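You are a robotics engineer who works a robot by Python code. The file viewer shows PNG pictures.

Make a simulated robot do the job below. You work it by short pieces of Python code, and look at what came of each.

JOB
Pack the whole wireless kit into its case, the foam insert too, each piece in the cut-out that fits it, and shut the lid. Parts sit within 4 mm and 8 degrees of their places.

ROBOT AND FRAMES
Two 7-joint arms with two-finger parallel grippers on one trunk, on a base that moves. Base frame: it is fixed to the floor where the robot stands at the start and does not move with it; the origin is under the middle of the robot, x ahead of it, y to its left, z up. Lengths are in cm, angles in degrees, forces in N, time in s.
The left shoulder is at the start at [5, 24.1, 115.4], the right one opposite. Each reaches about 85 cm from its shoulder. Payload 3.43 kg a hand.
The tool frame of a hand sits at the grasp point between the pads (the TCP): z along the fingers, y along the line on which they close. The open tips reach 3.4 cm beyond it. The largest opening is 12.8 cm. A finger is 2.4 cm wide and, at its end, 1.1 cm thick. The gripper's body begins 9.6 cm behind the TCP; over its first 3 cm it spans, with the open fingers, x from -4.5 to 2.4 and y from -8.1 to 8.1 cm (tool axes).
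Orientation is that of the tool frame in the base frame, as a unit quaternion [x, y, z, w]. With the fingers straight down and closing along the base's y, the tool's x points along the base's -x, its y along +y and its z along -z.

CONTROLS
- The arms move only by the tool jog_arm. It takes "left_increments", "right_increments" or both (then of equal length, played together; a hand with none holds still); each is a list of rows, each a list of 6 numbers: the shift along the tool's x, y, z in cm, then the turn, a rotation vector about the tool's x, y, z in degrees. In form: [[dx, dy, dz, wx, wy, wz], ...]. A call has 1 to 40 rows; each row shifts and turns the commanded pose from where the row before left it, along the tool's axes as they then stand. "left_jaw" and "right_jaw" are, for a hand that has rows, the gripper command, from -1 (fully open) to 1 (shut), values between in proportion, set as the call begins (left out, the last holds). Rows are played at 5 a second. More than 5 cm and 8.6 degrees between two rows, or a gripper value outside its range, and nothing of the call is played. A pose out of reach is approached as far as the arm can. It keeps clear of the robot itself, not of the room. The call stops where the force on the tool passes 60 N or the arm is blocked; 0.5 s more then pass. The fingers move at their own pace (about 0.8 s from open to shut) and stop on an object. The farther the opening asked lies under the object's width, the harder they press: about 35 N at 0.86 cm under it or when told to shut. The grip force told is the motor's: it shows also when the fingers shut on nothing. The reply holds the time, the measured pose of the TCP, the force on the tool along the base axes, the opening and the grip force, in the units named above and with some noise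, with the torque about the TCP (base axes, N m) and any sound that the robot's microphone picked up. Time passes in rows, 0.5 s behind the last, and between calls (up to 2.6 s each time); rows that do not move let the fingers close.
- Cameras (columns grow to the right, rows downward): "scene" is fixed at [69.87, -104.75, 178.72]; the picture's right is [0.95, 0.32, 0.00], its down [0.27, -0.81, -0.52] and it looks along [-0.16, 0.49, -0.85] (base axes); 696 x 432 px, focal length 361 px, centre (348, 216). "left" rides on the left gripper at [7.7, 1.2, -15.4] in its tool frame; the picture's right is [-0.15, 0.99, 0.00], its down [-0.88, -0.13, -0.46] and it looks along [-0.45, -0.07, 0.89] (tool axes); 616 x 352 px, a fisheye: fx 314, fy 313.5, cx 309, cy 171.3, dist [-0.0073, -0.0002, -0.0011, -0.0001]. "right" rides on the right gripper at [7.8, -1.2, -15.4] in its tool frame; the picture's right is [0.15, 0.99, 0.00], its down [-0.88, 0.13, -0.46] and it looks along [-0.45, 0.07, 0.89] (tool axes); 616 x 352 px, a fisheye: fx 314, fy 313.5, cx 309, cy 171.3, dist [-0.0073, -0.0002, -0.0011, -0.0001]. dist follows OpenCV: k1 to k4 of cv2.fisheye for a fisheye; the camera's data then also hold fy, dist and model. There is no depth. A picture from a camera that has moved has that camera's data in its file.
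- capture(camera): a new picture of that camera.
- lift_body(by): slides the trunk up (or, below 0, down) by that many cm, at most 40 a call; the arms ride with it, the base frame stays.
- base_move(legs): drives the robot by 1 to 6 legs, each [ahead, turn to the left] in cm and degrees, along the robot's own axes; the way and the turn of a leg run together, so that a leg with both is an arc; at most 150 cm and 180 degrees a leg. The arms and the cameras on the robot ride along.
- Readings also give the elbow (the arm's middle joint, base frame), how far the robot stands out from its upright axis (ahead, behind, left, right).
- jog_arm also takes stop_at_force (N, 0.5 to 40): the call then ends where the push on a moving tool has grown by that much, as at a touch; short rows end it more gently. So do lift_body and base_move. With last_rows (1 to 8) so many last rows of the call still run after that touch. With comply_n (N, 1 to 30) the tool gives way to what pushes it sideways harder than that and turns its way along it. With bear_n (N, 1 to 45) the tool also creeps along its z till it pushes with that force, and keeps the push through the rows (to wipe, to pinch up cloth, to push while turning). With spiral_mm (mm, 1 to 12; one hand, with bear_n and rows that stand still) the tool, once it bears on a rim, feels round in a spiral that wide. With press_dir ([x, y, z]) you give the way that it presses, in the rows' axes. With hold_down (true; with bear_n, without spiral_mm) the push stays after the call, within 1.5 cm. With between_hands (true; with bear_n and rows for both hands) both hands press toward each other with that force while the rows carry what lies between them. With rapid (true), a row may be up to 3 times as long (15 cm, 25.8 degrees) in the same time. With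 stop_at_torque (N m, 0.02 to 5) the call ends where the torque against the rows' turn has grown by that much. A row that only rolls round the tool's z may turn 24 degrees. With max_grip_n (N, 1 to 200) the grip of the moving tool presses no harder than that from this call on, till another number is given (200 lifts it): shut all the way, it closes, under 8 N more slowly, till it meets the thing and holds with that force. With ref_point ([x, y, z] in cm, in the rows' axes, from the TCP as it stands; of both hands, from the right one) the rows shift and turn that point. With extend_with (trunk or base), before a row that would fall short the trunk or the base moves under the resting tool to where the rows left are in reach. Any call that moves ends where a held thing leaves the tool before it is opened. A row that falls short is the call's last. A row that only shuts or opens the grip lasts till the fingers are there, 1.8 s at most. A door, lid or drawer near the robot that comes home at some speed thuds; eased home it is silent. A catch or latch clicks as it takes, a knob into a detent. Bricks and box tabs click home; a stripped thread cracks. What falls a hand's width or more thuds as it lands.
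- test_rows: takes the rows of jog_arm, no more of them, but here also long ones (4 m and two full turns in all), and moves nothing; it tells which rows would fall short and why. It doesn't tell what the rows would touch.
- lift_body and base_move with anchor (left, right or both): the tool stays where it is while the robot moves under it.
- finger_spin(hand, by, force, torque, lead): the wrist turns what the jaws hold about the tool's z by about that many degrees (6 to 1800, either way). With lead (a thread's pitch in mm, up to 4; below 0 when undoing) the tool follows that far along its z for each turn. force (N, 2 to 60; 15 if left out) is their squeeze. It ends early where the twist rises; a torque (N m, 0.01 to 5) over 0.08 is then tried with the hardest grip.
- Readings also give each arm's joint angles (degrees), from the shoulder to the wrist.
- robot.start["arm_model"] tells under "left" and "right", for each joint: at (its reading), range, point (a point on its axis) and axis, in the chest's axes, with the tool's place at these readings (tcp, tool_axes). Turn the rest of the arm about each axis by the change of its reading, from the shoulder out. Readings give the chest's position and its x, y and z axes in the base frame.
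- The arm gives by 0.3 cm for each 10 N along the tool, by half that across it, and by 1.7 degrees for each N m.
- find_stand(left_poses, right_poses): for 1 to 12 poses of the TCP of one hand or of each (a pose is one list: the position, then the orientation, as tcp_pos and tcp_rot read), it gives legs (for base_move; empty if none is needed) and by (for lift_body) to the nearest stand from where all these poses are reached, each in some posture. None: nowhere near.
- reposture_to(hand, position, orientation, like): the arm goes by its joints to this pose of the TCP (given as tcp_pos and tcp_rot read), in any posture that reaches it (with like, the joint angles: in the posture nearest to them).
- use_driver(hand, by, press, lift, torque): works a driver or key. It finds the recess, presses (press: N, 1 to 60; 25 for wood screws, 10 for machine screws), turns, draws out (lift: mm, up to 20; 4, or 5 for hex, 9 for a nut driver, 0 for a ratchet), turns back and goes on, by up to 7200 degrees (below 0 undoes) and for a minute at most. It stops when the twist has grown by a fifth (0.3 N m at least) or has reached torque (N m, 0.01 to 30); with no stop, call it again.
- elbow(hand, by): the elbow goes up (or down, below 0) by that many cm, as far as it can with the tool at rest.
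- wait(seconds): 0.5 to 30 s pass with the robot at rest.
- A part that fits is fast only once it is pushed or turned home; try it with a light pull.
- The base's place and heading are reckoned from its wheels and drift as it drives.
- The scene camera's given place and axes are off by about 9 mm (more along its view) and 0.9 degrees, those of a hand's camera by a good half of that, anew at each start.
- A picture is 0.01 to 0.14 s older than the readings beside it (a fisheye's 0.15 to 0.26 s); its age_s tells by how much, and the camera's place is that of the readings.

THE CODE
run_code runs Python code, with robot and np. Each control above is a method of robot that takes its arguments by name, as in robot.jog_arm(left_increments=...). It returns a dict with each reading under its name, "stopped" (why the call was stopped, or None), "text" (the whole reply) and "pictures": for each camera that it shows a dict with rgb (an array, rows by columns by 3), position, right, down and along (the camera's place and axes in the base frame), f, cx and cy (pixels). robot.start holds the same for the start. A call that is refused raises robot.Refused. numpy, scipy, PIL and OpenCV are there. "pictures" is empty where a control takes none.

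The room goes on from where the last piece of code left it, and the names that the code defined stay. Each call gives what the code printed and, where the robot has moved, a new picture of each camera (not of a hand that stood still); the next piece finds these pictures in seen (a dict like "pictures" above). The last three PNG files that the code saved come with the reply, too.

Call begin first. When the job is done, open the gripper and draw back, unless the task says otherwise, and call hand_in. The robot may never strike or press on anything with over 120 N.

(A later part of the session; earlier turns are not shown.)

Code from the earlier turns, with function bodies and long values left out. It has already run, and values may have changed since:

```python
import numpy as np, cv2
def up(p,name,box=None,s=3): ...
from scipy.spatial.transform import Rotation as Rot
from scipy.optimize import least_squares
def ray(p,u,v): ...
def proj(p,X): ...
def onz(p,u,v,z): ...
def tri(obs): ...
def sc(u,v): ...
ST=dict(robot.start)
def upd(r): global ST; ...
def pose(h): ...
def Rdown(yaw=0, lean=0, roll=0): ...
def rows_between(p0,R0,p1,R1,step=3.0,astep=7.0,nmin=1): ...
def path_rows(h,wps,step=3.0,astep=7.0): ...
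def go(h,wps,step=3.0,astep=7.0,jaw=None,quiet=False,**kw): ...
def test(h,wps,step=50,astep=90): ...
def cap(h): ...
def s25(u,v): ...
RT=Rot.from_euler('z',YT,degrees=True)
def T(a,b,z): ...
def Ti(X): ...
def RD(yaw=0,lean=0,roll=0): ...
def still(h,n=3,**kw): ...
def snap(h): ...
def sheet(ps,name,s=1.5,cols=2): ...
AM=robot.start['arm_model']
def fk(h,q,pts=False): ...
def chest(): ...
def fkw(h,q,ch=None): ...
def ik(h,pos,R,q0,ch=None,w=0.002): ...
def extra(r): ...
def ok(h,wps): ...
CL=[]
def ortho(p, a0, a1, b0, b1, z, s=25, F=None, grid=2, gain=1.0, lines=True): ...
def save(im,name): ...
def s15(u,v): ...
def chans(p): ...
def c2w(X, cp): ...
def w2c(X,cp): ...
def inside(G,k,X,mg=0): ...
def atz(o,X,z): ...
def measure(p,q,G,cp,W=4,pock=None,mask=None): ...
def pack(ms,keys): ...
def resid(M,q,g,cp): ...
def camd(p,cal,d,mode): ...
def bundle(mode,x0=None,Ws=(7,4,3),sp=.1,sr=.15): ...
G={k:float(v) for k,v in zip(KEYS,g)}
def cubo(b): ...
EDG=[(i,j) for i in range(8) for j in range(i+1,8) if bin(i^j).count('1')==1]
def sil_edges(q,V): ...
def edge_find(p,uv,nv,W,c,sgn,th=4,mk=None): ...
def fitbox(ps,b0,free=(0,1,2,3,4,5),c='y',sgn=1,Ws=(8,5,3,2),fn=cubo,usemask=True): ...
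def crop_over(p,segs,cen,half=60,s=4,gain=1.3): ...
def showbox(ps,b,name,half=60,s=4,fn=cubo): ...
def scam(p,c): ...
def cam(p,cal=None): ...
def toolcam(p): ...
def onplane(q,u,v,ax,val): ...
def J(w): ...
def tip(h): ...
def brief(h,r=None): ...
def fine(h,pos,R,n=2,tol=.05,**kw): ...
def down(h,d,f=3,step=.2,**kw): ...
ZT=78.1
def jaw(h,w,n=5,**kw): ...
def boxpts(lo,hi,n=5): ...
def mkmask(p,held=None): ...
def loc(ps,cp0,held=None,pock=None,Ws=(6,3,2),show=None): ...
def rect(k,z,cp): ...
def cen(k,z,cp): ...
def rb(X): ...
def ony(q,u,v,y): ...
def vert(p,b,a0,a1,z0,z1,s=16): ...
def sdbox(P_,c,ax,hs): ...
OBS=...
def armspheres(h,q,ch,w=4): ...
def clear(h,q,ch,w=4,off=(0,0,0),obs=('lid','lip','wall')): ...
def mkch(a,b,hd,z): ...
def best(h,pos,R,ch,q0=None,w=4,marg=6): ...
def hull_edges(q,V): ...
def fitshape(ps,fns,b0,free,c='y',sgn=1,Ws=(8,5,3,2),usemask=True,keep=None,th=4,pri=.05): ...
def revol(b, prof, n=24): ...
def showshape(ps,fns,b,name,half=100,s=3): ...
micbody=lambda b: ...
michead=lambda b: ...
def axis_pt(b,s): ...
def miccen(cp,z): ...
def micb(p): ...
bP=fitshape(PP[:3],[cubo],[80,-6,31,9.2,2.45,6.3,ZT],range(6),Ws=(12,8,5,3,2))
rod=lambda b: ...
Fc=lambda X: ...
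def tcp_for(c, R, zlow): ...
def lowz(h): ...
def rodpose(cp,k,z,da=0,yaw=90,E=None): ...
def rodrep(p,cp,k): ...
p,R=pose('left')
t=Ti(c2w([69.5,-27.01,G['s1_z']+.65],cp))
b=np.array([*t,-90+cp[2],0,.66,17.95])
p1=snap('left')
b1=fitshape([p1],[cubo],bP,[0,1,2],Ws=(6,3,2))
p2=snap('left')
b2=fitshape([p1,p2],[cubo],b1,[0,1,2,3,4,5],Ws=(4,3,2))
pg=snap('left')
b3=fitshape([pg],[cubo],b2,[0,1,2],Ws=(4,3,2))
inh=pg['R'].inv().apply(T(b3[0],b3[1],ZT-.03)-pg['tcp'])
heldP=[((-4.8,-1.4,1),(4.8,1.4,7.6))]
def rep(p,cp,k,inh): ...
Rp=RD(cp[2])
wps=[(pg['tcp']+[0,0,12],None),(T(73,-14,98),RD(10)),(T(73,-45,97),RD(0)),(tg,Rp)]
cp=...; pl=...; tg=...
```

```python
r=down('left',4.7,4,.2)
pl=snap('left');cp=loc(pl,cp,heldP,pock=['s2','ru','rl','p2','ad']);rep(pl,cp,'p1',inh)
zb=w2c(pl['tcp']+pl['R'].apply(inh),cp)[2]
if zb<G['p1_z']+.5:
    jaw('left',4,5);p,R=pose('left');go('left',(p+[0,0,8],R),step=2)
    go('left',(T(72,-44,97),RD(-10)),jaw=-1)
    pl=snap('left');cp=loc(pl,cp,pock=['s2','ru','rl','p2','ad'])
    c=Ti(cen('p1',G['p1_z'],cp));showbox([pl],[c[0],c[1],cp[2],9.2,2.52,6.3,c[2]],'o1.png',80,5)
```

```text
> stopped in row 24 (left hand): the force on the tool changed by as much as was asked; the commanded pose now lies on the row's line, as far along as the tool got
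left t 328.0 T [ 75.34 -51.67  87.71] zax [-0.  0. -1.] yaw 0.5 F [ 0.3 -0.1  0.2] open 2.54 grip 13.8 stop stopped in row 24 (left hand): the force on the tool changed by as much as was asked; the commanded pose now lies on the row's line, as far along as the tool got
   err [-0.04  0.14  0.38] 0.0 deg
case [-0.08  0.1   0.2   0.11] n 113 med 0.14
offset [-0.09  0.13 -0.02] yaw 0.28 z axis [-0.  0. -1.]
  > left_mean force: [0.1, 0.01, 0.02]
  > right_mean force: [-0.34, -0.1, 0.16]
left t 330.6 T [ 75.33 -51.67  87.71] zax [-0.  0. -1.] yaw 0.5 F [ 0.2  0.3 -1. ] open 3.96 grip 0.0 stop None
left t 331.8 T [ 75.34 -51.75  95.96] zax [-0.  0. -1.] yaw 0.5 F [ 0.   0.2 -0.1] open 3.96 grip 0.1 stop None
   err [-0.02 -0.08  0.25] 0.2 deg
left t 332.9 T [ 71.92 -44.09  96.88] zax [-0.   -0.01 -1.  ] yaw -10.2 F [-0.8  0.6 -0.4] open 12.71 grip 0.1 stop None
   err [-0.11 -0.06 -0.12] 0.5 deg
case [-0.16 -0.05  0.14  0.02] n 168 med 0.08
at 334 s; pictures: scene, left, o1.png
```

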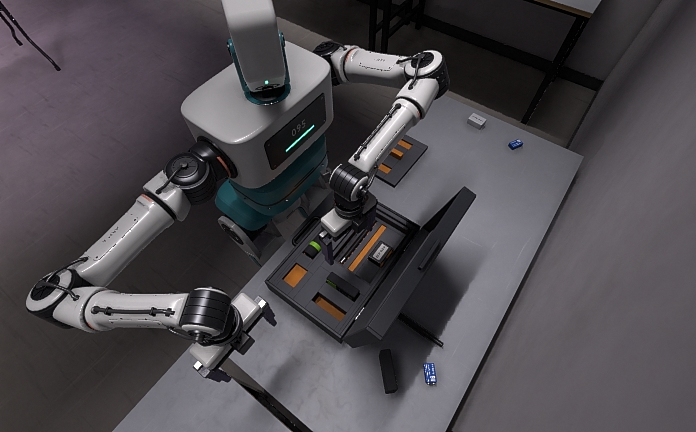

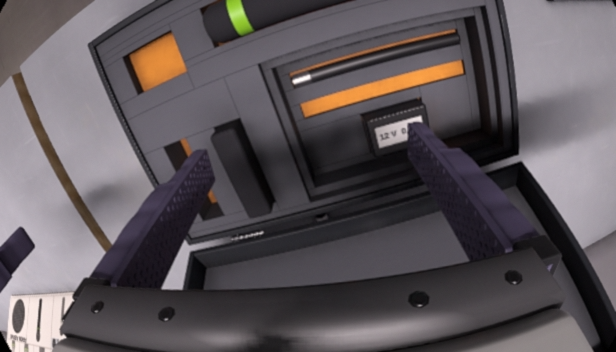

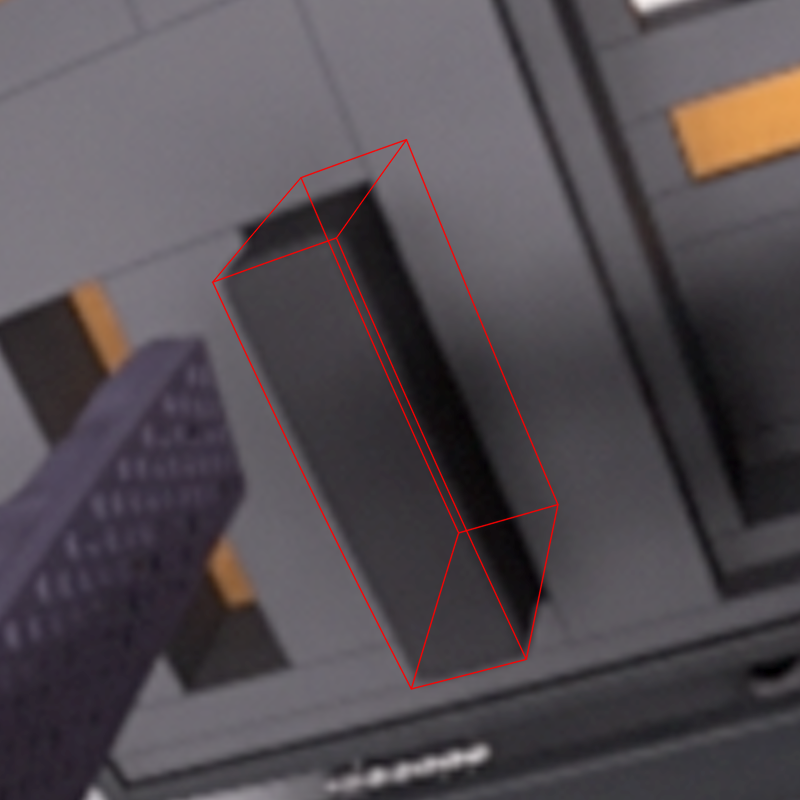

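```python
def uv_(th): t=np.radians(th);return np.array([-np.cos(t),0,np.sin(t)]),np.array([np.sin(t),0,np.cos(t)])
def Rside(th):
    u,n=uv_(th);return RT*Rot.from_matrix(np.array([u,-n,[0,-1,0]]).T)
LS=[]
wps=[(T(70,-20,100),RD(-45,10)),(T(80,-6,100),RD(-90,45)),(T(86,-8,98),Rside(104))]
if ok('left',wps):
    go('left',wps);LS.append(snap('left'))
    go('left',(T(84,-12,93),RD(-90,75)));LS.append(snap('left'))
    go('left',(T(86,-8,104),RD(-90,95)));LS.append(snap('left'))
print(ST['left_joint angles'])
save(np.hstack([vert(p,-22.75,76,100,76,114,26) for p in LS]),'o1.png')
```

```text
TEST: left hand would fall short: row 11, 12, 13, 14 (row 11: joint 6, 7 at its end (1 is at the shoulder); short by 0.3 cm and 4.0 degrees; another posture of the arm reaches the last pose; with extend_with the robot looks for a place from which the rows are in reach)
[110.6, -0.2, -100.6, 95.7, 110.2, -77.8, 82.6]
Traceback (most recent call last):
  File "code54", line 12, in <module>
    save(np.hstack([vert(p,-22.75,76,100,76,114,26) for p in LS]),'o1.png')
         ~~~~~~~~~^^^^^^^^^^^^^^^^^^^^^^^^^^^^^^^^^^^^^^^^^^^^^^^
ValueError: need at least one array to concatenate
at 334 s; pictures: scene
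```

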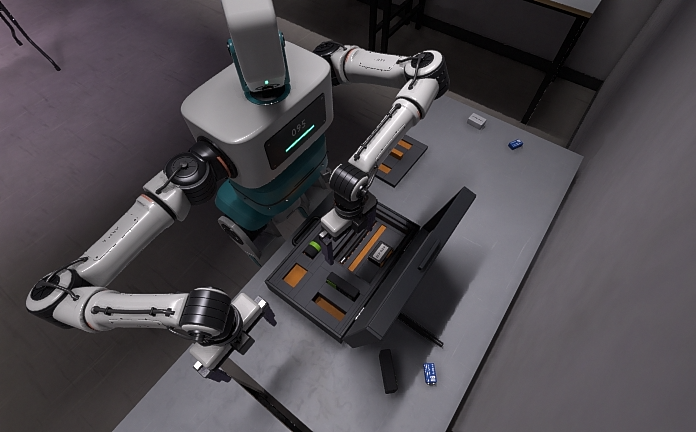

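```python
HG=np.array([83.3,0,84.5])
def Rlid(th,phi,flip=False):
    u,n=uv_(th);f=np.radians(phi);z=np.array([0,-1,0])*np.cos(f)-u*np.sin(f);y=n if flip else -n
    return RT*Rot.from_matrix(np.array([np.cross(y,z),y,z]).T)
def lidpt(th,r,t,b): u,n=uv_(th);return RT.apply(HG+u*r+n*t+[0,b,0])
def ikm(h,pos,R,q0,ch=None):
    c,A=ch or chest();pt=A.T@(np.array(pos)-c);Mt=A.T@R.as_matrix();rg=np.array(AM[h]['range']);q0=np.clip(q0,rg[:,0]+.1,rg[:,1]-.1)
    def f(q):
        p,M=fk(h,q);return np.r_[3*(p-pt),90*Rot.from_matrix(M.T@Mt).as_rotvec(),.002*(q-q0),.02*np.maximum(0,25-(q-rg[:,0])),.02*np.maximum(0,25-(rg[:,1]-q))]
    s=least_squares(f,q0,bounds=(rg[:,0],rg[:,1]),max_nfev=60);return s.x,np.linalg.norm(s.fun[:6])/3
for phi in(0,25,45):
  for r_ in (16,22):
    q=np.array(ST['left_joint angles'],float);q[6]=-40;print('phi',phi,'r',r_)
    for th,back in((104,7),(104,0),(80,0),(60,0),(35,0),(10,0)):
        R=Rlid(th,phi);pos=lidpt(th,r_,1.7,-25.5)-R.apply([0,0,2.5+back]);q,e=ikm('left',pos,R,q);print('  ',th,back,q.round(0),'%.2f'%e,Ti(fkw('left',q)[2][3]).round(0))
```

```text
phi 0 r 16
   104 7 [  90.   53. -122.   69.   19.   79. -107.] 0.00 [ 63.  12. 114.]
   104 0 [  90.   49. -121.   76.   21.   68. -109.] 0.00 [ 64.  10. 114.]
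   80 0 [  90.   62. -117.   95.   15.   59. -132.] 0.00 [ 59.  14. 114.]
   60 0 [  70.   71.  -97.  106.    3.   54. -148.] 0.00 [ 54.  17. 111.]
   35 0 [  -2.   57.  -18.  113.  -36.   61. -149.] 0.00 [44. 14. 98.]
   10 0 [ -13.   17.   12.  109.  -70.   94. -161.] 0.00 [38. -2. 86.]
phi 0 r 22
   104 7 [  97.   54. -122.   69.   19.   78. -100.] 0.00 [ 63.  12. 117.]
   104 0 [  97.   50. -121.   77.   21.   68. -101.] 0.00 [ 64.  10. 117.]
   80 0 [  99.   66. -117.  102.   13.   56. -124.] 0.00 [ 57.  16. 117.]
   60 0 [  95.   77. -117.  117.    8.   51. -147.] 0.00 [ 52.  18. 115.]
   35 0 [ -19.   63.   -3.  125.  -33.   57. -148.] 0.00 [ 40.  16. 101.]
   10 0 [ -25.   16.   16.  119.  -68.   95. -162.] 0.00 [32. -3. 88.]
phi 25 r 16
   104 7 [ 106.   50. -123.   70.   -5.   76.  -85.] 0.00 [ 64.  10. 120.]
   104 0 [ 104.   47. -122.   77.   -4.   65.  -85.] 0.00 [ 65.   9. 120.]
   80 0 [ 109.   66. -121.  108.  -17.   43.  -97.] 0.00 [ 57.  15. 119.]
   60 0 [ 106.   80. -122.  126.  -26.   29. -113.] 0.00 [ 50.  18. 116.]
   35 0 [ 113.   92. -147.  138.   -8.   17. -172.] 0.63 [ 44.  19. 114.]
   10 0 [ 110.  114. -147.  143.  -40.   25. -172.] 8.62 [ 33.  17. 110.]
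phi 25 r 22
   104 7 [  53.   20.    6.  103.   97. -115. -172.] 17.47 [ 67.  -1. 100.]
   104 0 [  51.   14.    2.  107.   90. -115. -172.] 16.87 [67. -5. 98.]
   80 0 [  50.   17.    3.  135.   93. -115. -172.] 16.50 [67. -3. 98.]
   60 0 [  58.   20.    2.  144.  100. -115. -172.] 17.64 [ 68.  -2. 101.]
   35 0 [  77.   20.   -6.  144.  109. -115. -172.] 26.54 [ 72.  -2. 111.]
   10 0 [  17.   88.  -88.  135. -140.  -36.  -92.] 0.00 [ 44.  19. 112.]
phi 45 r 16
   104 7 [  60.   27.  -15.  104.   96. -115. -172.] 17.58 [ 68.   1. 103.]
   104 0 [  57.   26.  -23.  109.   90. -108. -172.] 17.04 [ 67.   0. 101.]
   80 0 [ 138.   47. -147.  132.   73.   -9. -172.] 9.88 [ 59.  10. 131.]
   60 0 [ 137.   61. -147.  143.   50.  -17. -172.] 4.22 [ 55.  14. 126.]
   35 0 [  12.   89.  -48.  144.   -9.   -5. -172.] 4.39 [ 45.  19. 114.]
   10 0 [  -4.   78.  -68.  140.  -98.  -36. -136.] 0.00 [ 43.  18. 107.]
phi 45 r 22
   104 7 [  67.   26.  -15.   98.   99. -115. -172.] 16.99 [ 69.   1. 106.]
   104 0 [  62.   21.  -17.  102.   92. -115. -172.] 16.11 [ 69.  -2. 103.]
   80 0 [  61.   25.  -16.  131.   90. -115. -172.] 12.96 [ 68.   0. 103.]
   60 0 [ 149.   54. -147.  144.   64.  -15. -172.] 6.25 [ 54.  12. 131.]
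   35 0 [  75.  100. -110.  144.  -13.   10. -169.] 8.76 [ 40.  19. 116.]
   10 0 [ 109.  147. -147.  144.  -54.   42. -172.] 9.56 [ 19.   6. 105.]
at 334 s; pictures: none, as the robot has not moved
```

```python
go('left',[(T(70,-20,100),RD(-20,5)),(T(72,8,104),RD(-30,30))])
q0=np.array(ST['left_joint angles']);print(q0)
Rt=RD(-55,65);pt=T(78,2,106)
q1,e=ikm('left',pt,Rt,np.array([100,55,-115,95,0,45,-95.]));print(q1,e)
for t in np.linspace(0,1,9): print(Ti(fkw('left',q0+(q1-q0)*t)[0]).round(0),end=' ')
```

```text
left t 338.1 T [ 71.72   7.89 104.1 ] zax [ 0.44 -0.25 -0.87] yaw -30.0 F [-0.1 -0.3 -0.1] open 12.71 grip 0.0 stop None
   err [-0.3  -0.02  0.1 ] 0.1 deg
[127.1 111.1 -97.7 121.6 101.6 -90.7 -14.5]
[   1.3   132.44  -43.09  108.02 -145.83  -59.54 -125.9 ] 0.0011835729109812186
[ 72.   8. 104.] [ 71.  23. 102.] [ 67.  36. 107.] [ 64.  42. 118.] [ 66.  40. 130.] [ 72.  30. 136.] [ 79.  17. 133.] [ 82.   6. 121.] [ 78.   2. 106.]
at 338 s; pictures: scene, left
```

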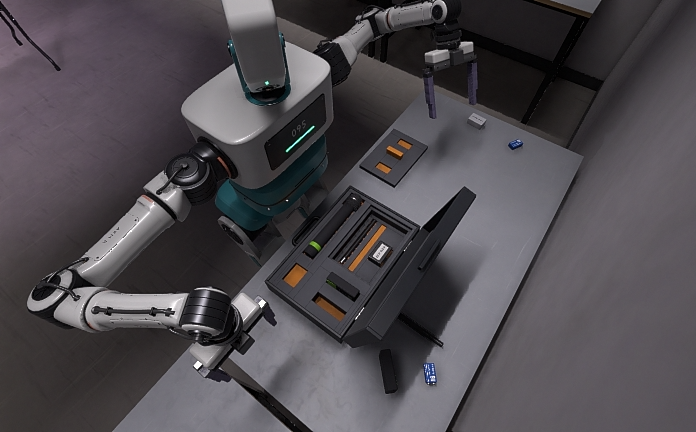

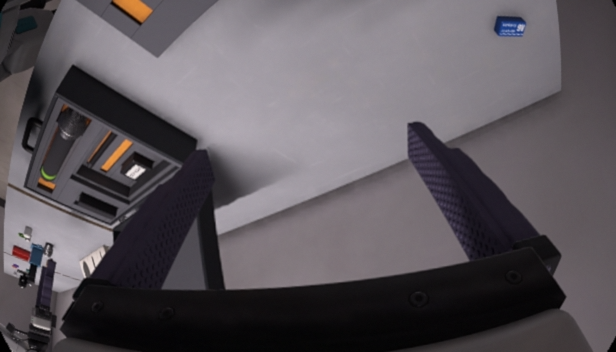

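```python
qg=np.array([100,50,-122,76,8,66,-95.])
for pt,Rt in[(T(86,-4,104),Rlid(104,15)),(T(88,-2,104),Rot.from_euler('z',25,degrees=True)*Rlid(104,15))]:
    q1,e=ik('left',pt,Rt,qg,w=.01);print(q1,e)
    for t in np.linspace(0,1,9): print(Ti(fkw('left',q0+(q1-q0)*t)[0]).round(0),end=' ')
    print()
```

```text
[ 103.9    61.78 -125.6    60.58    1.32   93.87  -93.86] 0.013337181636750437
[ 72.   8. 104.] [ 82.  13. 107.] [ 91.  17. 112.] [ 97.  18. 117.] [100.  15. 120.] [101.   9. 121.] [ 99.   2. 117.] [ 94.  -3. 111.] [ 86.  -4. 104.] 
[ 109.44   79.04 -123.27   81.45   -4.11   64.93  -83.8 ] 0.017058062250069703
[ 72.   8. 104.] [ 80.  13. 106.] [ 87.  17. 110.] [ 92.  19. 114.] [ 96.  17. 118.] [ 97.  13. 119.] [ 97.   7. 117.] [ 94.   1. 111.] [ 88.  -2. 104.]
at 338 s; pictures: none, as the robot has not moved
```

```python
try:
    r=upd(robot.reposture_to(hand='left',position=pt.tolist(),orientation=Rt.as_quat().tolist(),like=q1.tolist()));extra(r);brief('left');print(ST['left_joint angles'])
    LS=[snap('left')]
    for wps in[(T(87,-11,100),Rlid(104,15)),(T(85,-14,94),Rlid(95,0))]:
        if ok('left',wps): go('left',wps);LS.append(snap('left'));print(ST['left_joint angles'])
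    save(np.hstack([vert(p,-22.75,76,100,76,114,26) for p in LS]),'o1.png')
except robot.Refused as e: print('refused',e)
```

```text
left t 342.3 T [ 87.92  -2.07 103.89] zax [ 0.35 -0.9  -0.25] yaw 114.9 F [ 0.5 -0.2 -0.9] open 12.71 grip 0.1 stop None
[101.3, 79.7, -113.9, 81.2, -6.5, 65.3, -82.5]
left t 344.5 T [ 86.98 -11.12 100.05] zax [-0.06 -0.97 -0.25] yaw 89.9 F [-0.  -0.3  0.1] open 12.71 grip 0.0 stop None
   err [-0.06 -0.11  0.05] 0.3 deg
[93.9, 59.8, -115.5, 69.3, -2.1, 80.8, -94.0]
left t 346.5 T [ 85.11 -14.    93.88] zax [-0. -1.  0.] yaw 90.0 F [ 1.3 -0.5  0.2] open 12.71 grip 0.0 stop None
   err [ 0.1  -0.04 -0.12] 0.2 deg
[77.4, 58.5, -112.9, 70.7, 12.4, 79.3, -119.4]
at 347 s; pictures: scene, left, o1.png
```

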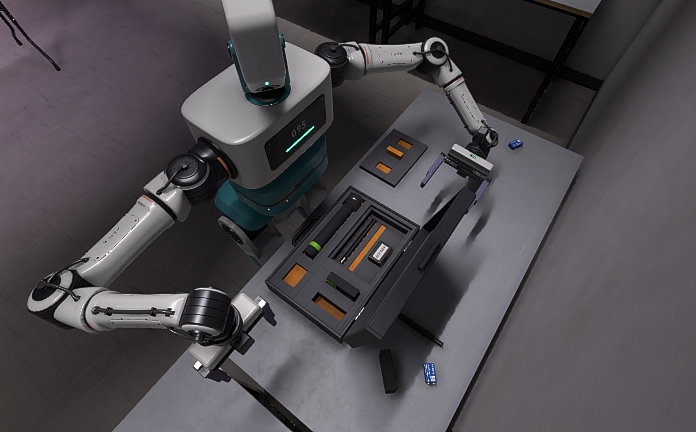

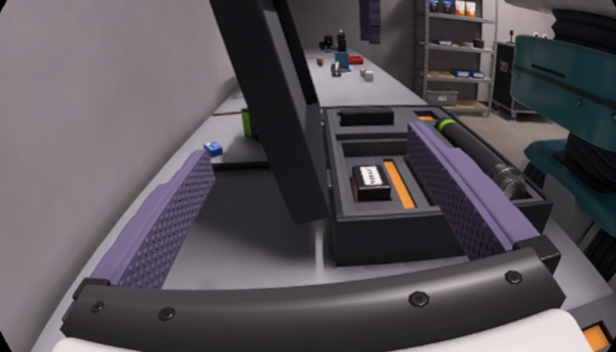

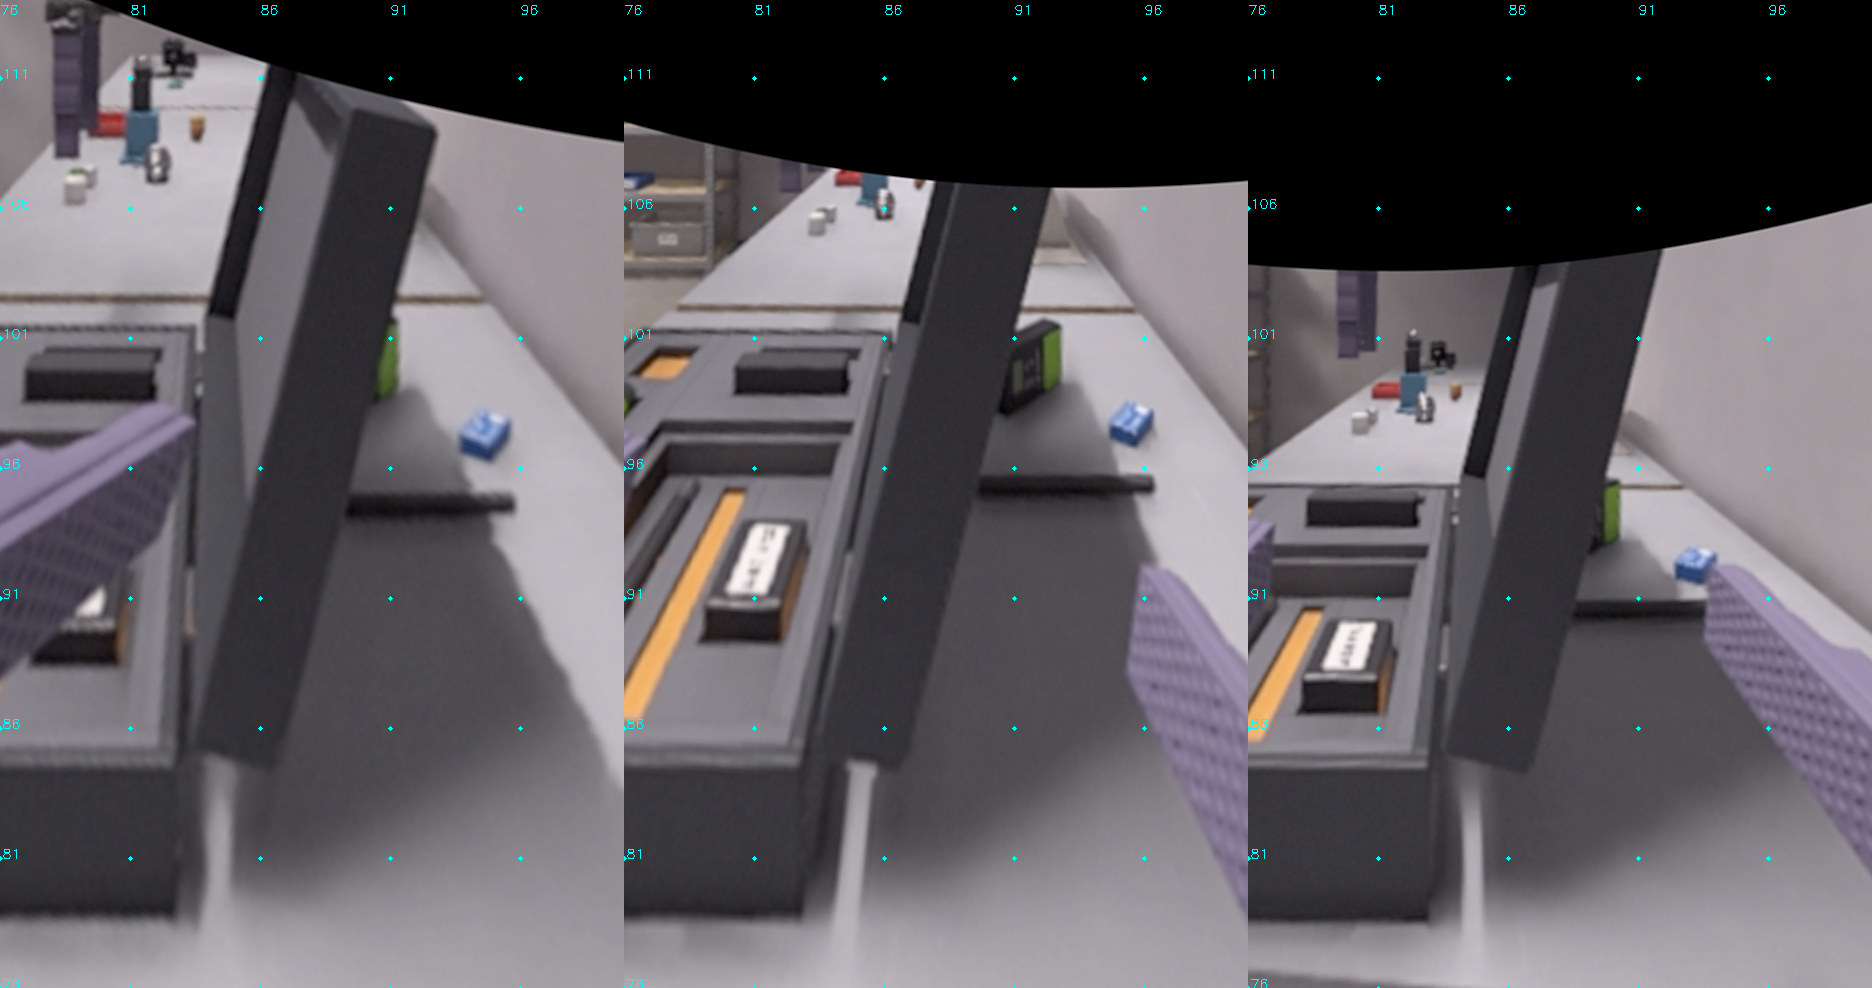

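```python
HG=np.array([83.4,0,84.4]);TH=103.5;PHI=15
def lidgrip(th,back=0,r=19):
    R=Rlid(th,PHI);return lidpt(th,r,1.62,-25.8)-R.apply([0,0,3.4+back]),R
arc=[lidgrip(t) for t in np.linspace(TH,48,8)]
if ok('left',[lidgrip(TH,6)]+arc):
    go('left',lidgrip(TH,5),jaw=J(7));fine('left',*lidgrip(TH,4),1)
    go('left',lidgrip(TH),step=.5,stop_at_force=3)
    p=snap('left')
    segs=[(lidpt(TH,.6,t,-23.05),lidpt(TH,26.1,t,-23.05)) for t in(0,3.25)]
    save(crop_over(p,segs,tip('left'),130,3),'o1.png')
```

```text
left t 349.2 T [ 89.77 -17.61 104.81] zax [-0.07 -0.96 -0.26] yaw 89.7 F [ 0.3 -0.1  0. ] open 10.04 grip 0.0 stop None
   err [-0.12  0.12  0.2 ] 0.6 deg
left t 350.0 T [ 89.82 -18.62 104.34] zax [-0.06 -0.97 -0.25] yaw 90.0 F [-0.3  0.1 -0.2] open 8.14 grip 0.1 stop None
   err [-0.04  0.03 -0.02] 0.19 deg
left t 352.7 T [ 89.62 -22.63 103.12] zax [-0.06 -0.97 -0.25] yaw 90.0 F [-0.  -1.3  0.4] open 7.48 grip 0.1 stop None
   err [-0.03 -0.11 -0.23] 0.3 deg
at 354 s; pictures: scene, left, o1.png
```

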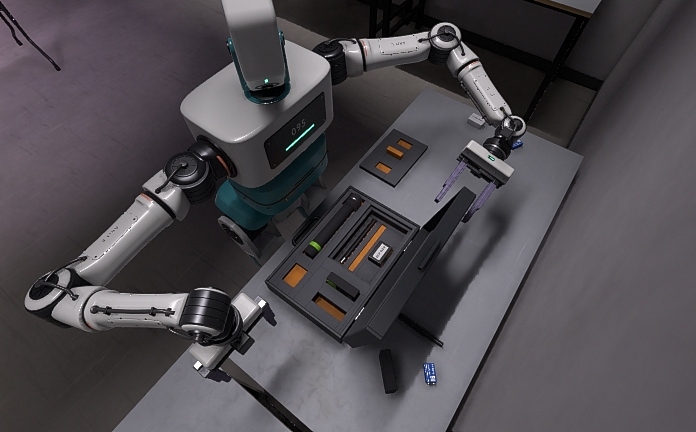

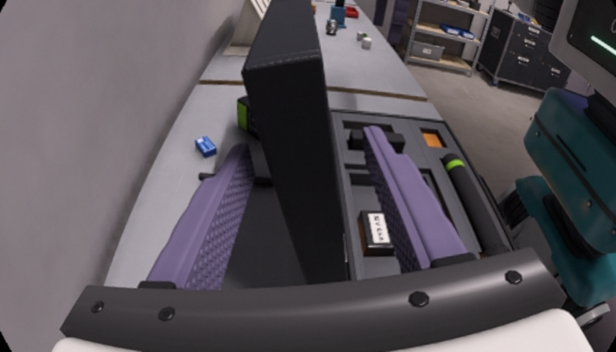

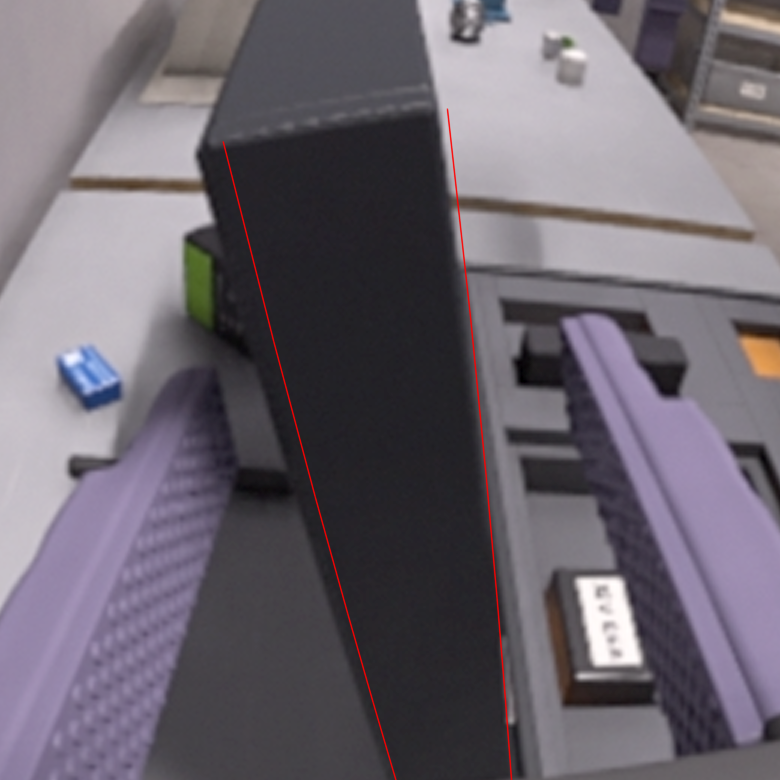

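```python
jaw('left',4.1,10,max_grip_n=10)
def swing(h,fn,a,b,d=2.5,**kw):
    n=int(np.ceil(abs(a-b)/d));r=go(h,[fn(t) for t in np.linspace(a,b,n+1)[1:]],**kw)
    upd(robot.wait(seconds=.6));print('  mean F',Ti(ST[h+'_wrist_force']).round(1));return r
for a,b in((TH,92),(92,80),(80,65)):
    r=swing('left',lidgrip,a,b,2,stop_at_force=10)
    if r['stopped']:break
```

```text
> left_mean force: [0.23, -0.01, -0.07]
  > right_mean force: [0.03, 0.02, 0.01]
left t 357.9 T [ 89.64 -22.63 103.12] zax [-0.06 -0.97 -0.25] yaw 90.0 F [ 0.6 -0.2  0.3] open 4.08 grip 0.5 stop None
left t 360.0 T [ 85.79 -22.46 104.13] zax [-0.01 -0.97 -0.25] yaw 90.0 F [ 0.9 -0.   0. ] open 4.09 grip 1.0 stop None
   err [ 0.08  0.03 -0.08] 0.4 deg
  mean F [0.5 0.2 0.5]
left t 362.8 T [ 81.39 -22.57 104.29] zax [ 0.05 -0.97 -0.25] yaw 90.4 F [ 0.6 -0.1  0.7] open 4.08 grip 0.4 stop None
   err [-0.16 -0.01  0.03] 0.5 deg
  mean F [ 1.1  0.2 -0.2]
left t 365.9 T [ 76.41 -22.55 103.07] zax [ 0.11 -0.97 -0.24] yaw 90.2 F [-0.1 -0.6 -0.7] open 4.08 grip 0.6 stop None
   err [-0.07 -0.01 -0.03] 0.4 deg
  mean F [-0.9  0.  -0.3]
at 367 s; pictures: scene, left
```

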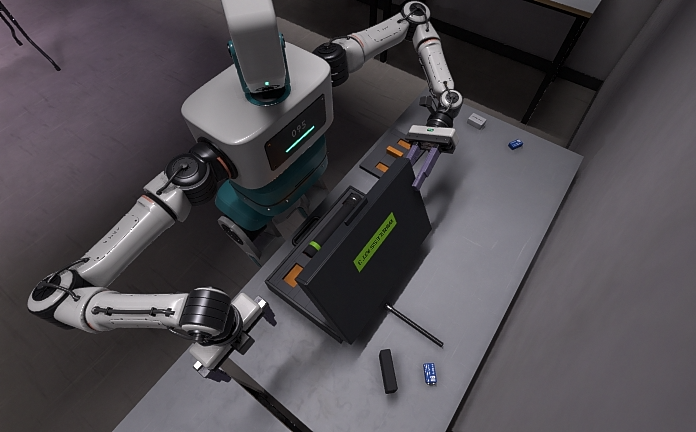

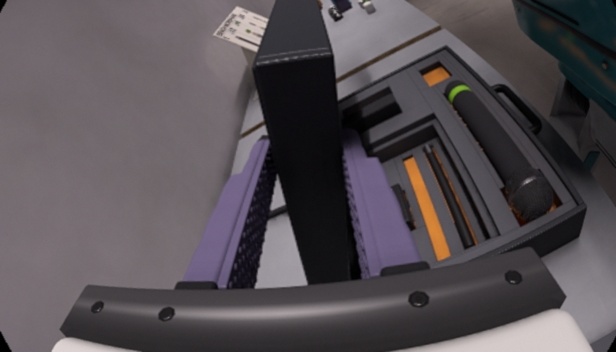

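```python
r=swing('left',lidgrip,65,45,2,stop_at_force=10);print(ST['left_joint angles'],Ti(ST['left_elbow']))
def setlid(th):
    u,n=uv_(th);ax=np.array([u,[0,1,0],n]).T
    OBS['lid']=(HG+u*13.35+n*1.7+[0,-43,0],ax,np.array([12.8,20.2,1.75]));OBS['lip']=(HG+u*26.7+n*2+[0,-43,0],ax,np.array([1,4.5,1]))
setlid(45)
def clr(h='right'):
    c=clear(h,ST[h+'_joint angles'],chest(),ST[h+'_opening']);print('  clearance %.1f at %d'%(c.min(),c.argmin()),'elbow',Ti(ST[h+'_elbow']).round(0),ST[h+'_joint angles']);return c.min()
clr()
q=np.array(ST['right_joint angles'])
for n,tp,R in[('view',T(92,-62,95),RD(0,10)),('pack',T(96.6,-62.2,82.3),RD(-47,0)),('bat',T(105.5,-55.5,78.9),RD(-45,25)),('bat2',T(105.5,-55.5,78.9),RD(45,20)),('ant',T(96,-47.4,78.4),RD(0,10))]:
    q1,e=ik('right',tp-R.apply([0,0,3.4]),R,q);c=clear('right',q1,chest());print(n,q1.round(0),'%.2f'%e,c.min().round(1),c.argmin())
```

```text
left t 369.8 T [ 70.63 -22.51  99.6 ] zax [ 0.18 -0.97 -0.18] yaw 89.8 F [-0.6 -0.2 -1.3] open 4.09 grip 0.8 stop None
   err [ 0.13 -0.04 -0.  ] 0.4 deg
  mean F [-1.3 -1.1 -1.6]
[88.0, 89.4, -113.7, 131.0, -7.8, 33.7, -155.2] [ 45.06  19.   114.05]
  clearance 6.5 at 41 elbow [ 45. -91. 115.] [81.5, 87.6, -64.5, 118.1, 98.1, -105.2, 30.6]
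view [ 86.  44. -72.  90.  80. -97.  43.] 0.00 10.1 41
pack [ 78.  30. -77.  59.  77. -90.  74.] 0.00 5.7 5
bat [ 77.   8. -87.  43.  55. -78.  85.] 0.00 -0.8 5
bat2 [ 74.  22. -75.  44.  83. -67. -27.] 0.00 1.9 5
ant [ 73.  19. -81.  71.  67. -81.  51.] 0.00 0.7 5
at 370 s; pictures: scene, left
```

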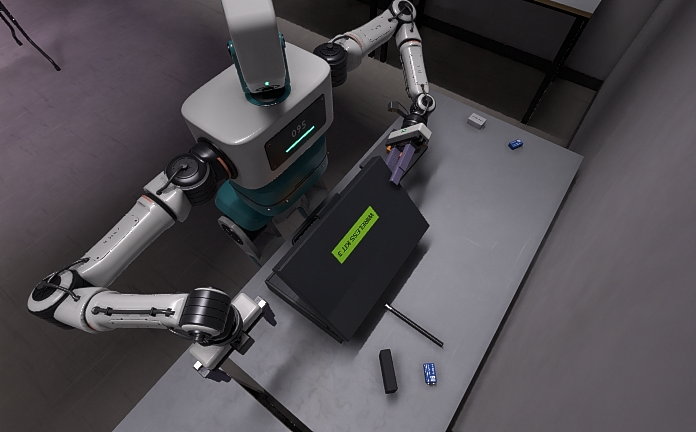

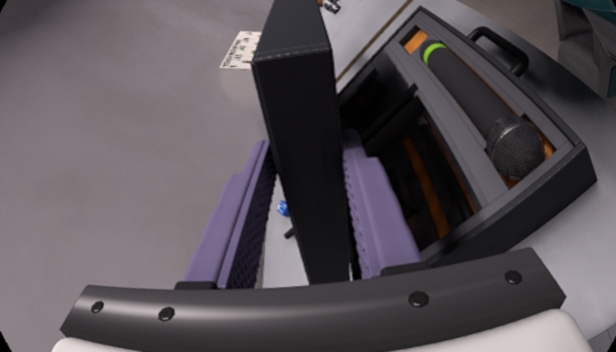

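```python
def pred(h,wps,n=4):
    # predicted clearance along a path with the least joint motion
    q=np.array(ST[h+'_joint angles'],float);p,R=pose(h);out=[]
    for p1,R1 in wps:
        R1=R1 or R;rv=(R.inv()*R1).as_rotvec()
        for t in np.arange(1,n+1)/n:
            q,e=ik(h,p+(p1-p)*t,R*Rot.from_rotvec(rv*t),q,w=.01);c=clear(h,q,chest(),ST[h+'_opening']);out.append(c.min() if e<.3 else -99)
        p,R=p1,R1
    print('  predicted',np.round(out,1));return min(out)
def sgo(h,wps,m=2.0,**kw):
    if isinstance(wps,tuple):wps=[wps]
    assert pred(h,wps)>m and ok(h,wps),'no room'
    r=go(h,wps,**kw);clr(h);return r
sgo('right',[(T(88,-76,100),RD(0,5))])
PQ=[]
sgo('right',[(T(94,-62,95),RD(-20,8))]);PQ.append(snap('right'))
sgo('right',[(T(96,-58,93),RD(35,12))]);PQ.append(snap('right'))
sheet(PQ,'o1.png',1.5)
```

```text
predicted [ 5.8  6.3  8.  10.3]
right t 372.0 T [ 88.11 -76.06 100.01] zax [ 0.08  0.   -1.  ] yaw -0.1 F [-0.1 -0.8  0.4] open 12.8 grip 0.2 stop None
   err [ 0.09 -0.1   0.01] 0.3 deg
  clearance 10.5 at 41 elbow [ 59. -86. 114.] [83.7, 58.2, -65.9, 84.4, 82.8, -103.8, 23.2]
  predicted [ 9.7 10.1 10.7  9.3]
right t 373.6 T [ 94.01 -61.99  94.96] zax [ 0.14 -0.05 -0.99] yaw -19.8 F [-0.4 -0.1  0.5] open 12.8 grip 0.1 stop None
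   err [ 0.01  0.01 -0.04] 0.4 deg
  clearance 9.5 at 37 elbow [ 67. -78. 112.] [80.3, 37.8, -69.9, 80.9, 72.6, -98.3, 58.2]
  predicted [10.   9.2  7.9  6.8]
right t 376.6 T [ 96.02 -57.98  93.09] zax [ 0.17  0.12 -0.98] yaw 35.1 F [ 0.4 -0.2 -0.5] open 12.8 grip 0.0 stop None
   err [0.02 0.01 0.09] 0.3 deg
  clearance 6.9 at 41 elbow [ 67. -77. 111.] [79.6, 36.0, -71.2, 76.5, 78.6, -88.4, 2.2]
at 378 s; pictures: scene, right, o1.png
```

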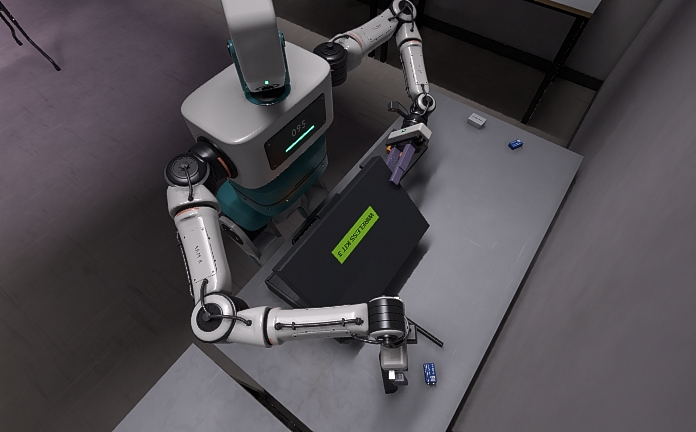

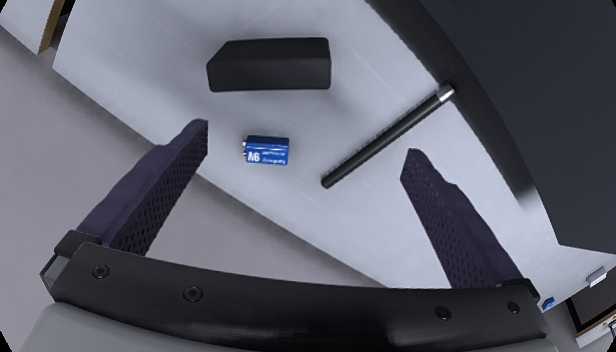

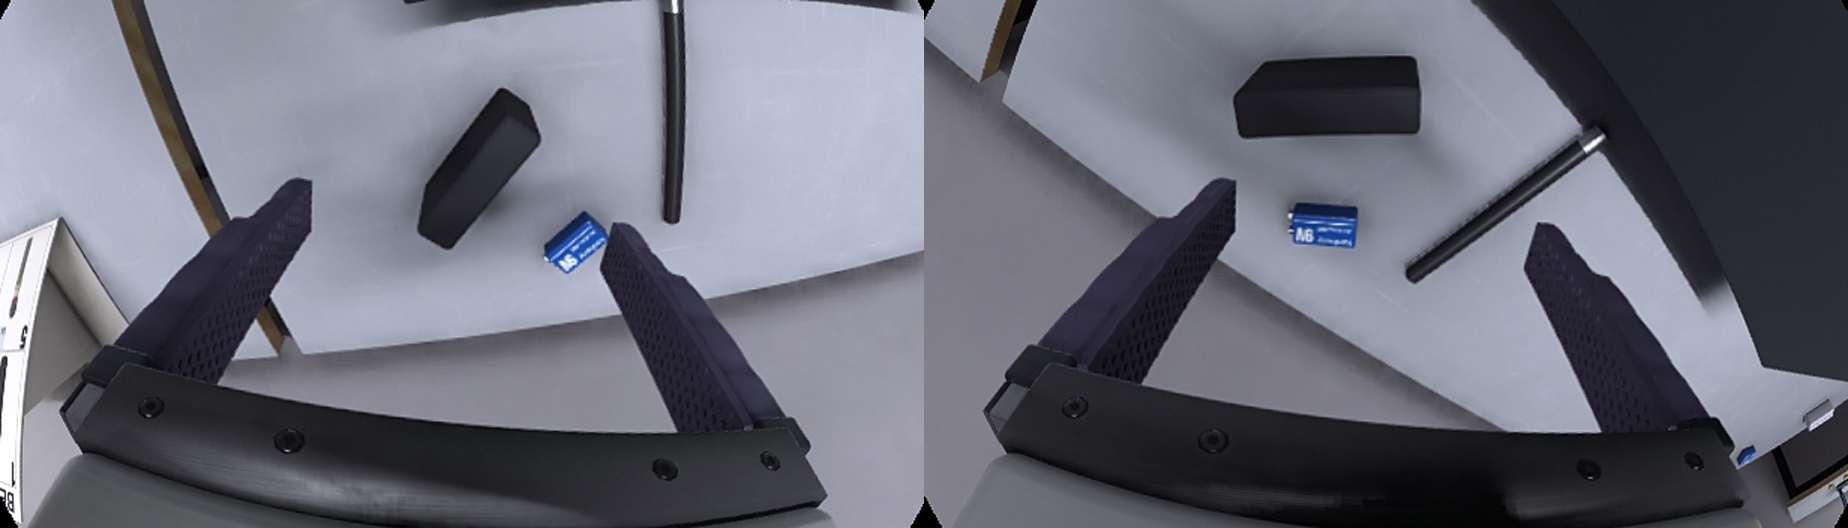

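```python
bQ=fitshape(PQ,[cubo],[96.6,-62.2,-47,9.2,2.52,6.3,ZT],range(6),Ws=(12,8,5,3,2))
bB2=fitshape(PQ,[cubo],[105.5,-55.3,-47,4.5,2.6,1.7,ZT],range(6),Ws=(6,4,2),c='r')
bA2=fitshape(PQ,[rod],[104.7,-47.4,78.72,180,0,.66,17.95],[0,1,3],Ws=(8,5,3,2))
showbox(PQ,bB2,'o1.png',40,6)
Rg=RD(bQ[2]);tg=T(*bQ[:2],ZT+4.15+3.4)
sgo('right',[(tg+[0,0,7],Rg)],jaw=J(6.5),max_grip_n=15)
p1=snap('right');b1=fitshape([p1],[cubo],bQ,[0,1,2],Ws=(6,3,2))
if np.linalg.norm(b1[:2]-bQ[:2])<.6:
    tg=T(*b1[:2],ZT+4.15+3.4);sgo('right',(tg,RD(b1[2])),step=1,stop_at_force=4);fine('right',tg,RD(b1[2]),1)
p2=snap('right');b2=fitshape(PQ+[p1,p2],[cubo],b1,[0,1,2,3,4,5],Ws=(4,3,2))
showbox([p1,p2],b2,'o2.png',110,3)
```

```text
fit [ 96.5  -61.81 -45.99   9.17   2.36   6.44  78.1 ] n 119 med 0.23
fit [105.24 -55.6  -51.27   4.42   2.27   1.9   78.1 ] n 49 med 0.21
fit [104.69 -47.69  78.72 179.05   0.     0.66  17.95] n 101 med 0.37
  predicted [8.4 7.8 7.1 6.5]
right t 380.4 T [ 96.54 -61.82  92.76] zax [ 0.  0. -1.] yaw -46.3 F [ 1.   0.2 -0.1] open 7.99 grip 0.0 stop None
   err [ 0.03 -0.02  0.11] 0.4 deg
  clearance 6.6 at 5 elbow [ 69. -74. 112.] [81.0, 29.4, -70.0, 61.0, 75.4, -99.4, 74.5]
fit [ 96.64 -61.84 -46.77   9.17   2.36   6.44  78.1 ] n 59 med 0.79
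  predicted [6.2 5.8 5.4 4.9]
right t 384.9 T [ 96.59 -61.84  85.48] zax [-0. -0. -1.] yaw -46.9 F [ 0.7 -0.8  0.5] open 6.48 grip 0.1 stop None
   err [-0.05  0.02 -0.17] 0.3 deg
  clearance 5.1 at 5 elbow [ 69. -74. 109.] [75.8, 28.5, -73.6, 58.6, 74.4, -91.7, 74.1]
right t 385.6 T [ 96.43 -61.79  85.65] zax [ 0. -0. -1.] yaw -46.9 F [0.4 0.  0.2] open 6.48 grip 0.1 stop None
   err [-0.2   0.05  0.  ] 0.27 deg
fit [ 96.54 -61.81 -45.71   9.21   2.5    6.22  78.1 ] n 236 med 0.43
at 387 s; pictures: scene, right, o1.png, o2.png
```

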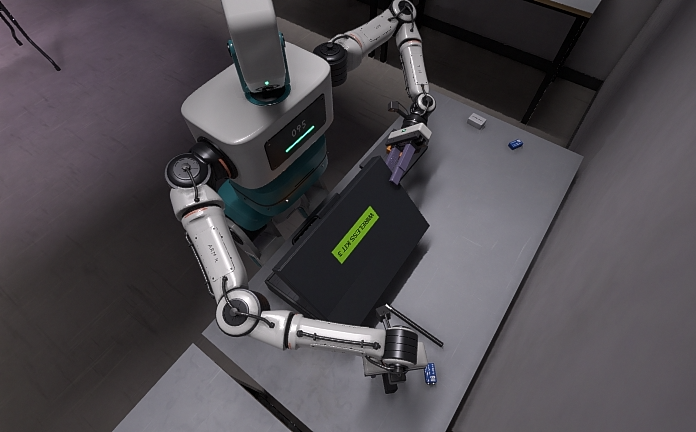

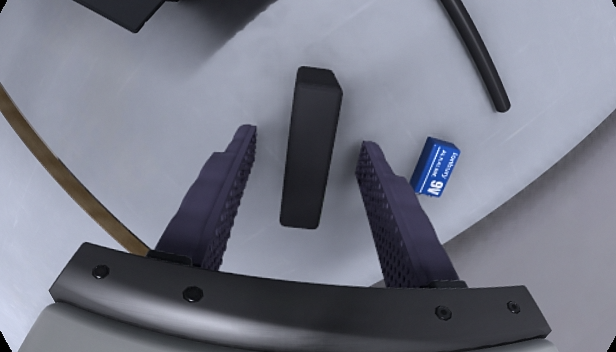

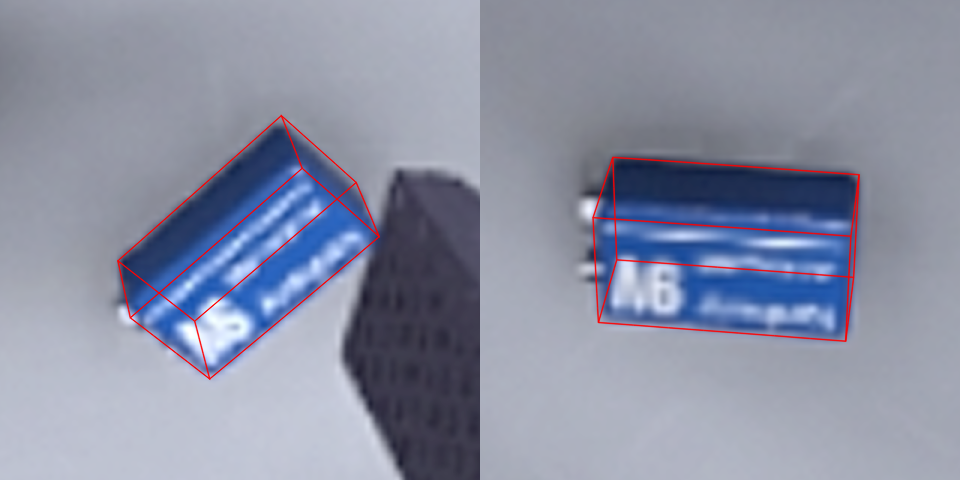

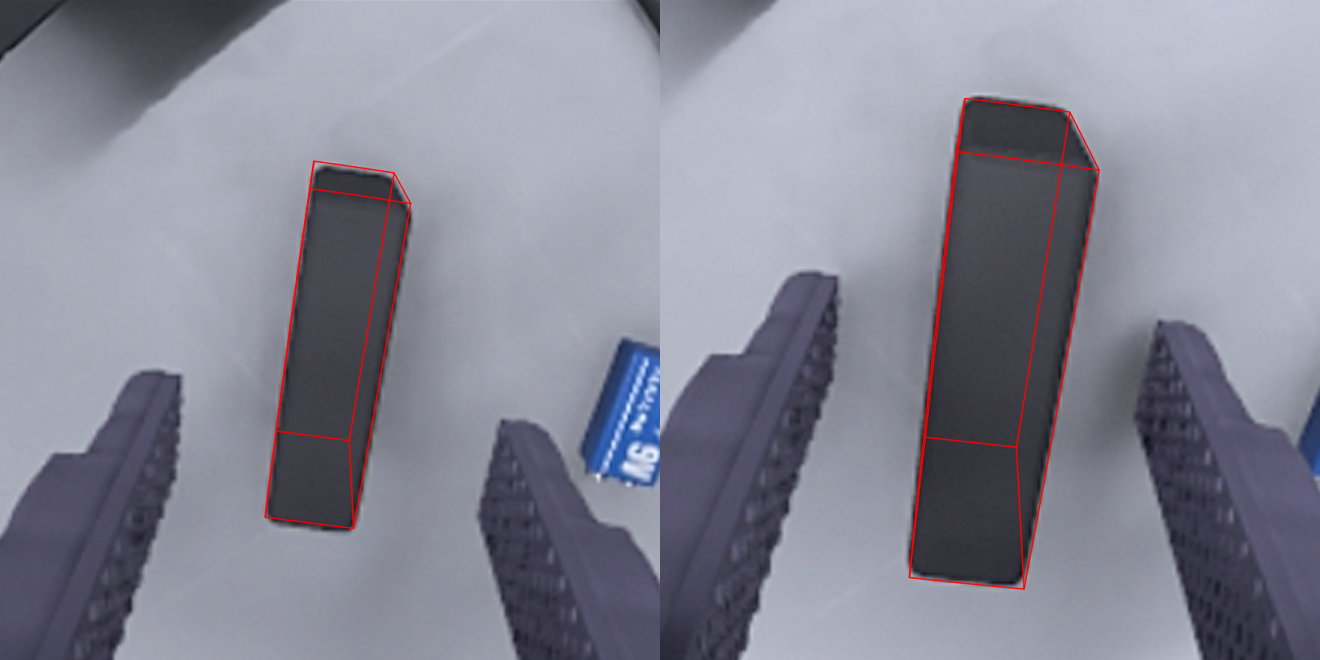

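```python
jaw('right',0,8,max_grip_n=15)
pg=snap('right');z0=pg['tcp'][2]
sgo('right',[(pg['tcp']+[0,0,4],pg['R']),(T(92,-72,z0+4),RD(-25)),(T(84,-76,z0+4),RD(0)),(T(84,-76,z0+.8),RD(0))],step=2)
r=down('right',1.3,3,.15);print(pose('right')[0][2]-z0)
jaw('right',5.5,5)
p,R=pose('right');sgo('right',(p+[0,0,9],R))
```

```text
> left_mean force: [-1.26, 0.25, -1.52]
  > right_mean force: [0.15, -0.04, 0.06]
right t 390.6 T [ 96.41 -61.77  85.68] zax [ 0. -0. -1.] yaw -46.9 F [0.7 0.5 0.4] open 2.56 grip 13.1 stop None
  predicted [5.5 5.7 6.  6.2 7.7 8.  8.5 8.9 8.2 8.1 8.6 9.  8.6 8.2 7.8 7.5]
right t 395.0 T [ 84.07 -76.15  86.42] zax [-0.01  0.   -1.  ] yaw 0.0 F [ 0.4  0.3 -1.2] open 2.56 grip 13.6 stop None
   err [ 0.02 -0.17 -0.06] 0.6 deg
  clearance 8.0 at 32 elbow [ 57. -87. 110.] [68.9, 62.9, -71.0, 90.2, 81.0, -90.4, 24.9]
  > stopped in row 8 (right hand): the force on the tool changed by as much as was asked; the commanded pose now lies on the row's line, as far along as the tool got
right t 397.0 T [ 84.26 -76.21  85.78] zax [-0.    0.01 -1.  ] yaw -0.1 F [-0.3 -0.1  0.7] open 2.56 grip 12.7 stop stopped in row 8 (right hand): the force on the tool changed by as much as was asked; the commanded pose now lies on the row's line, as far along as the tool got
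   err [ 0.16 -0.11  0.66] 0.4 deg
0.09999999999999432
  > left_mean force: [-1.17, 0.62, -1.59]
  > right_mean force: [0.05, -0.12, -0.01]
right t 398.3 T [ 84.34 -76.14  85.77] zax [-0.    0.01 -1.  ] yaw -0.1 F [ 0.1  0.3 -0.1] open 5.52 grip 0.1 stop None
  predicted [8.1 8.1 8.3 8.8]
right t 399.4 T [ 84.36 -75.97  94.79] zax [-0.    0.01 -1.  ] yaw -0.1 F [0.5 0.3 0.3] open 5.52 grip 0.2 stop None
   err [0.07 0.16 0.02] 0.0 deg
  clearance 8.9 at 41 elbow [ 57. -87. 112.] [76.5, 62.5, -66.1, 90.8, 84.2, -102.0, 25.7]
at 399 s; pictures: scene, right
```

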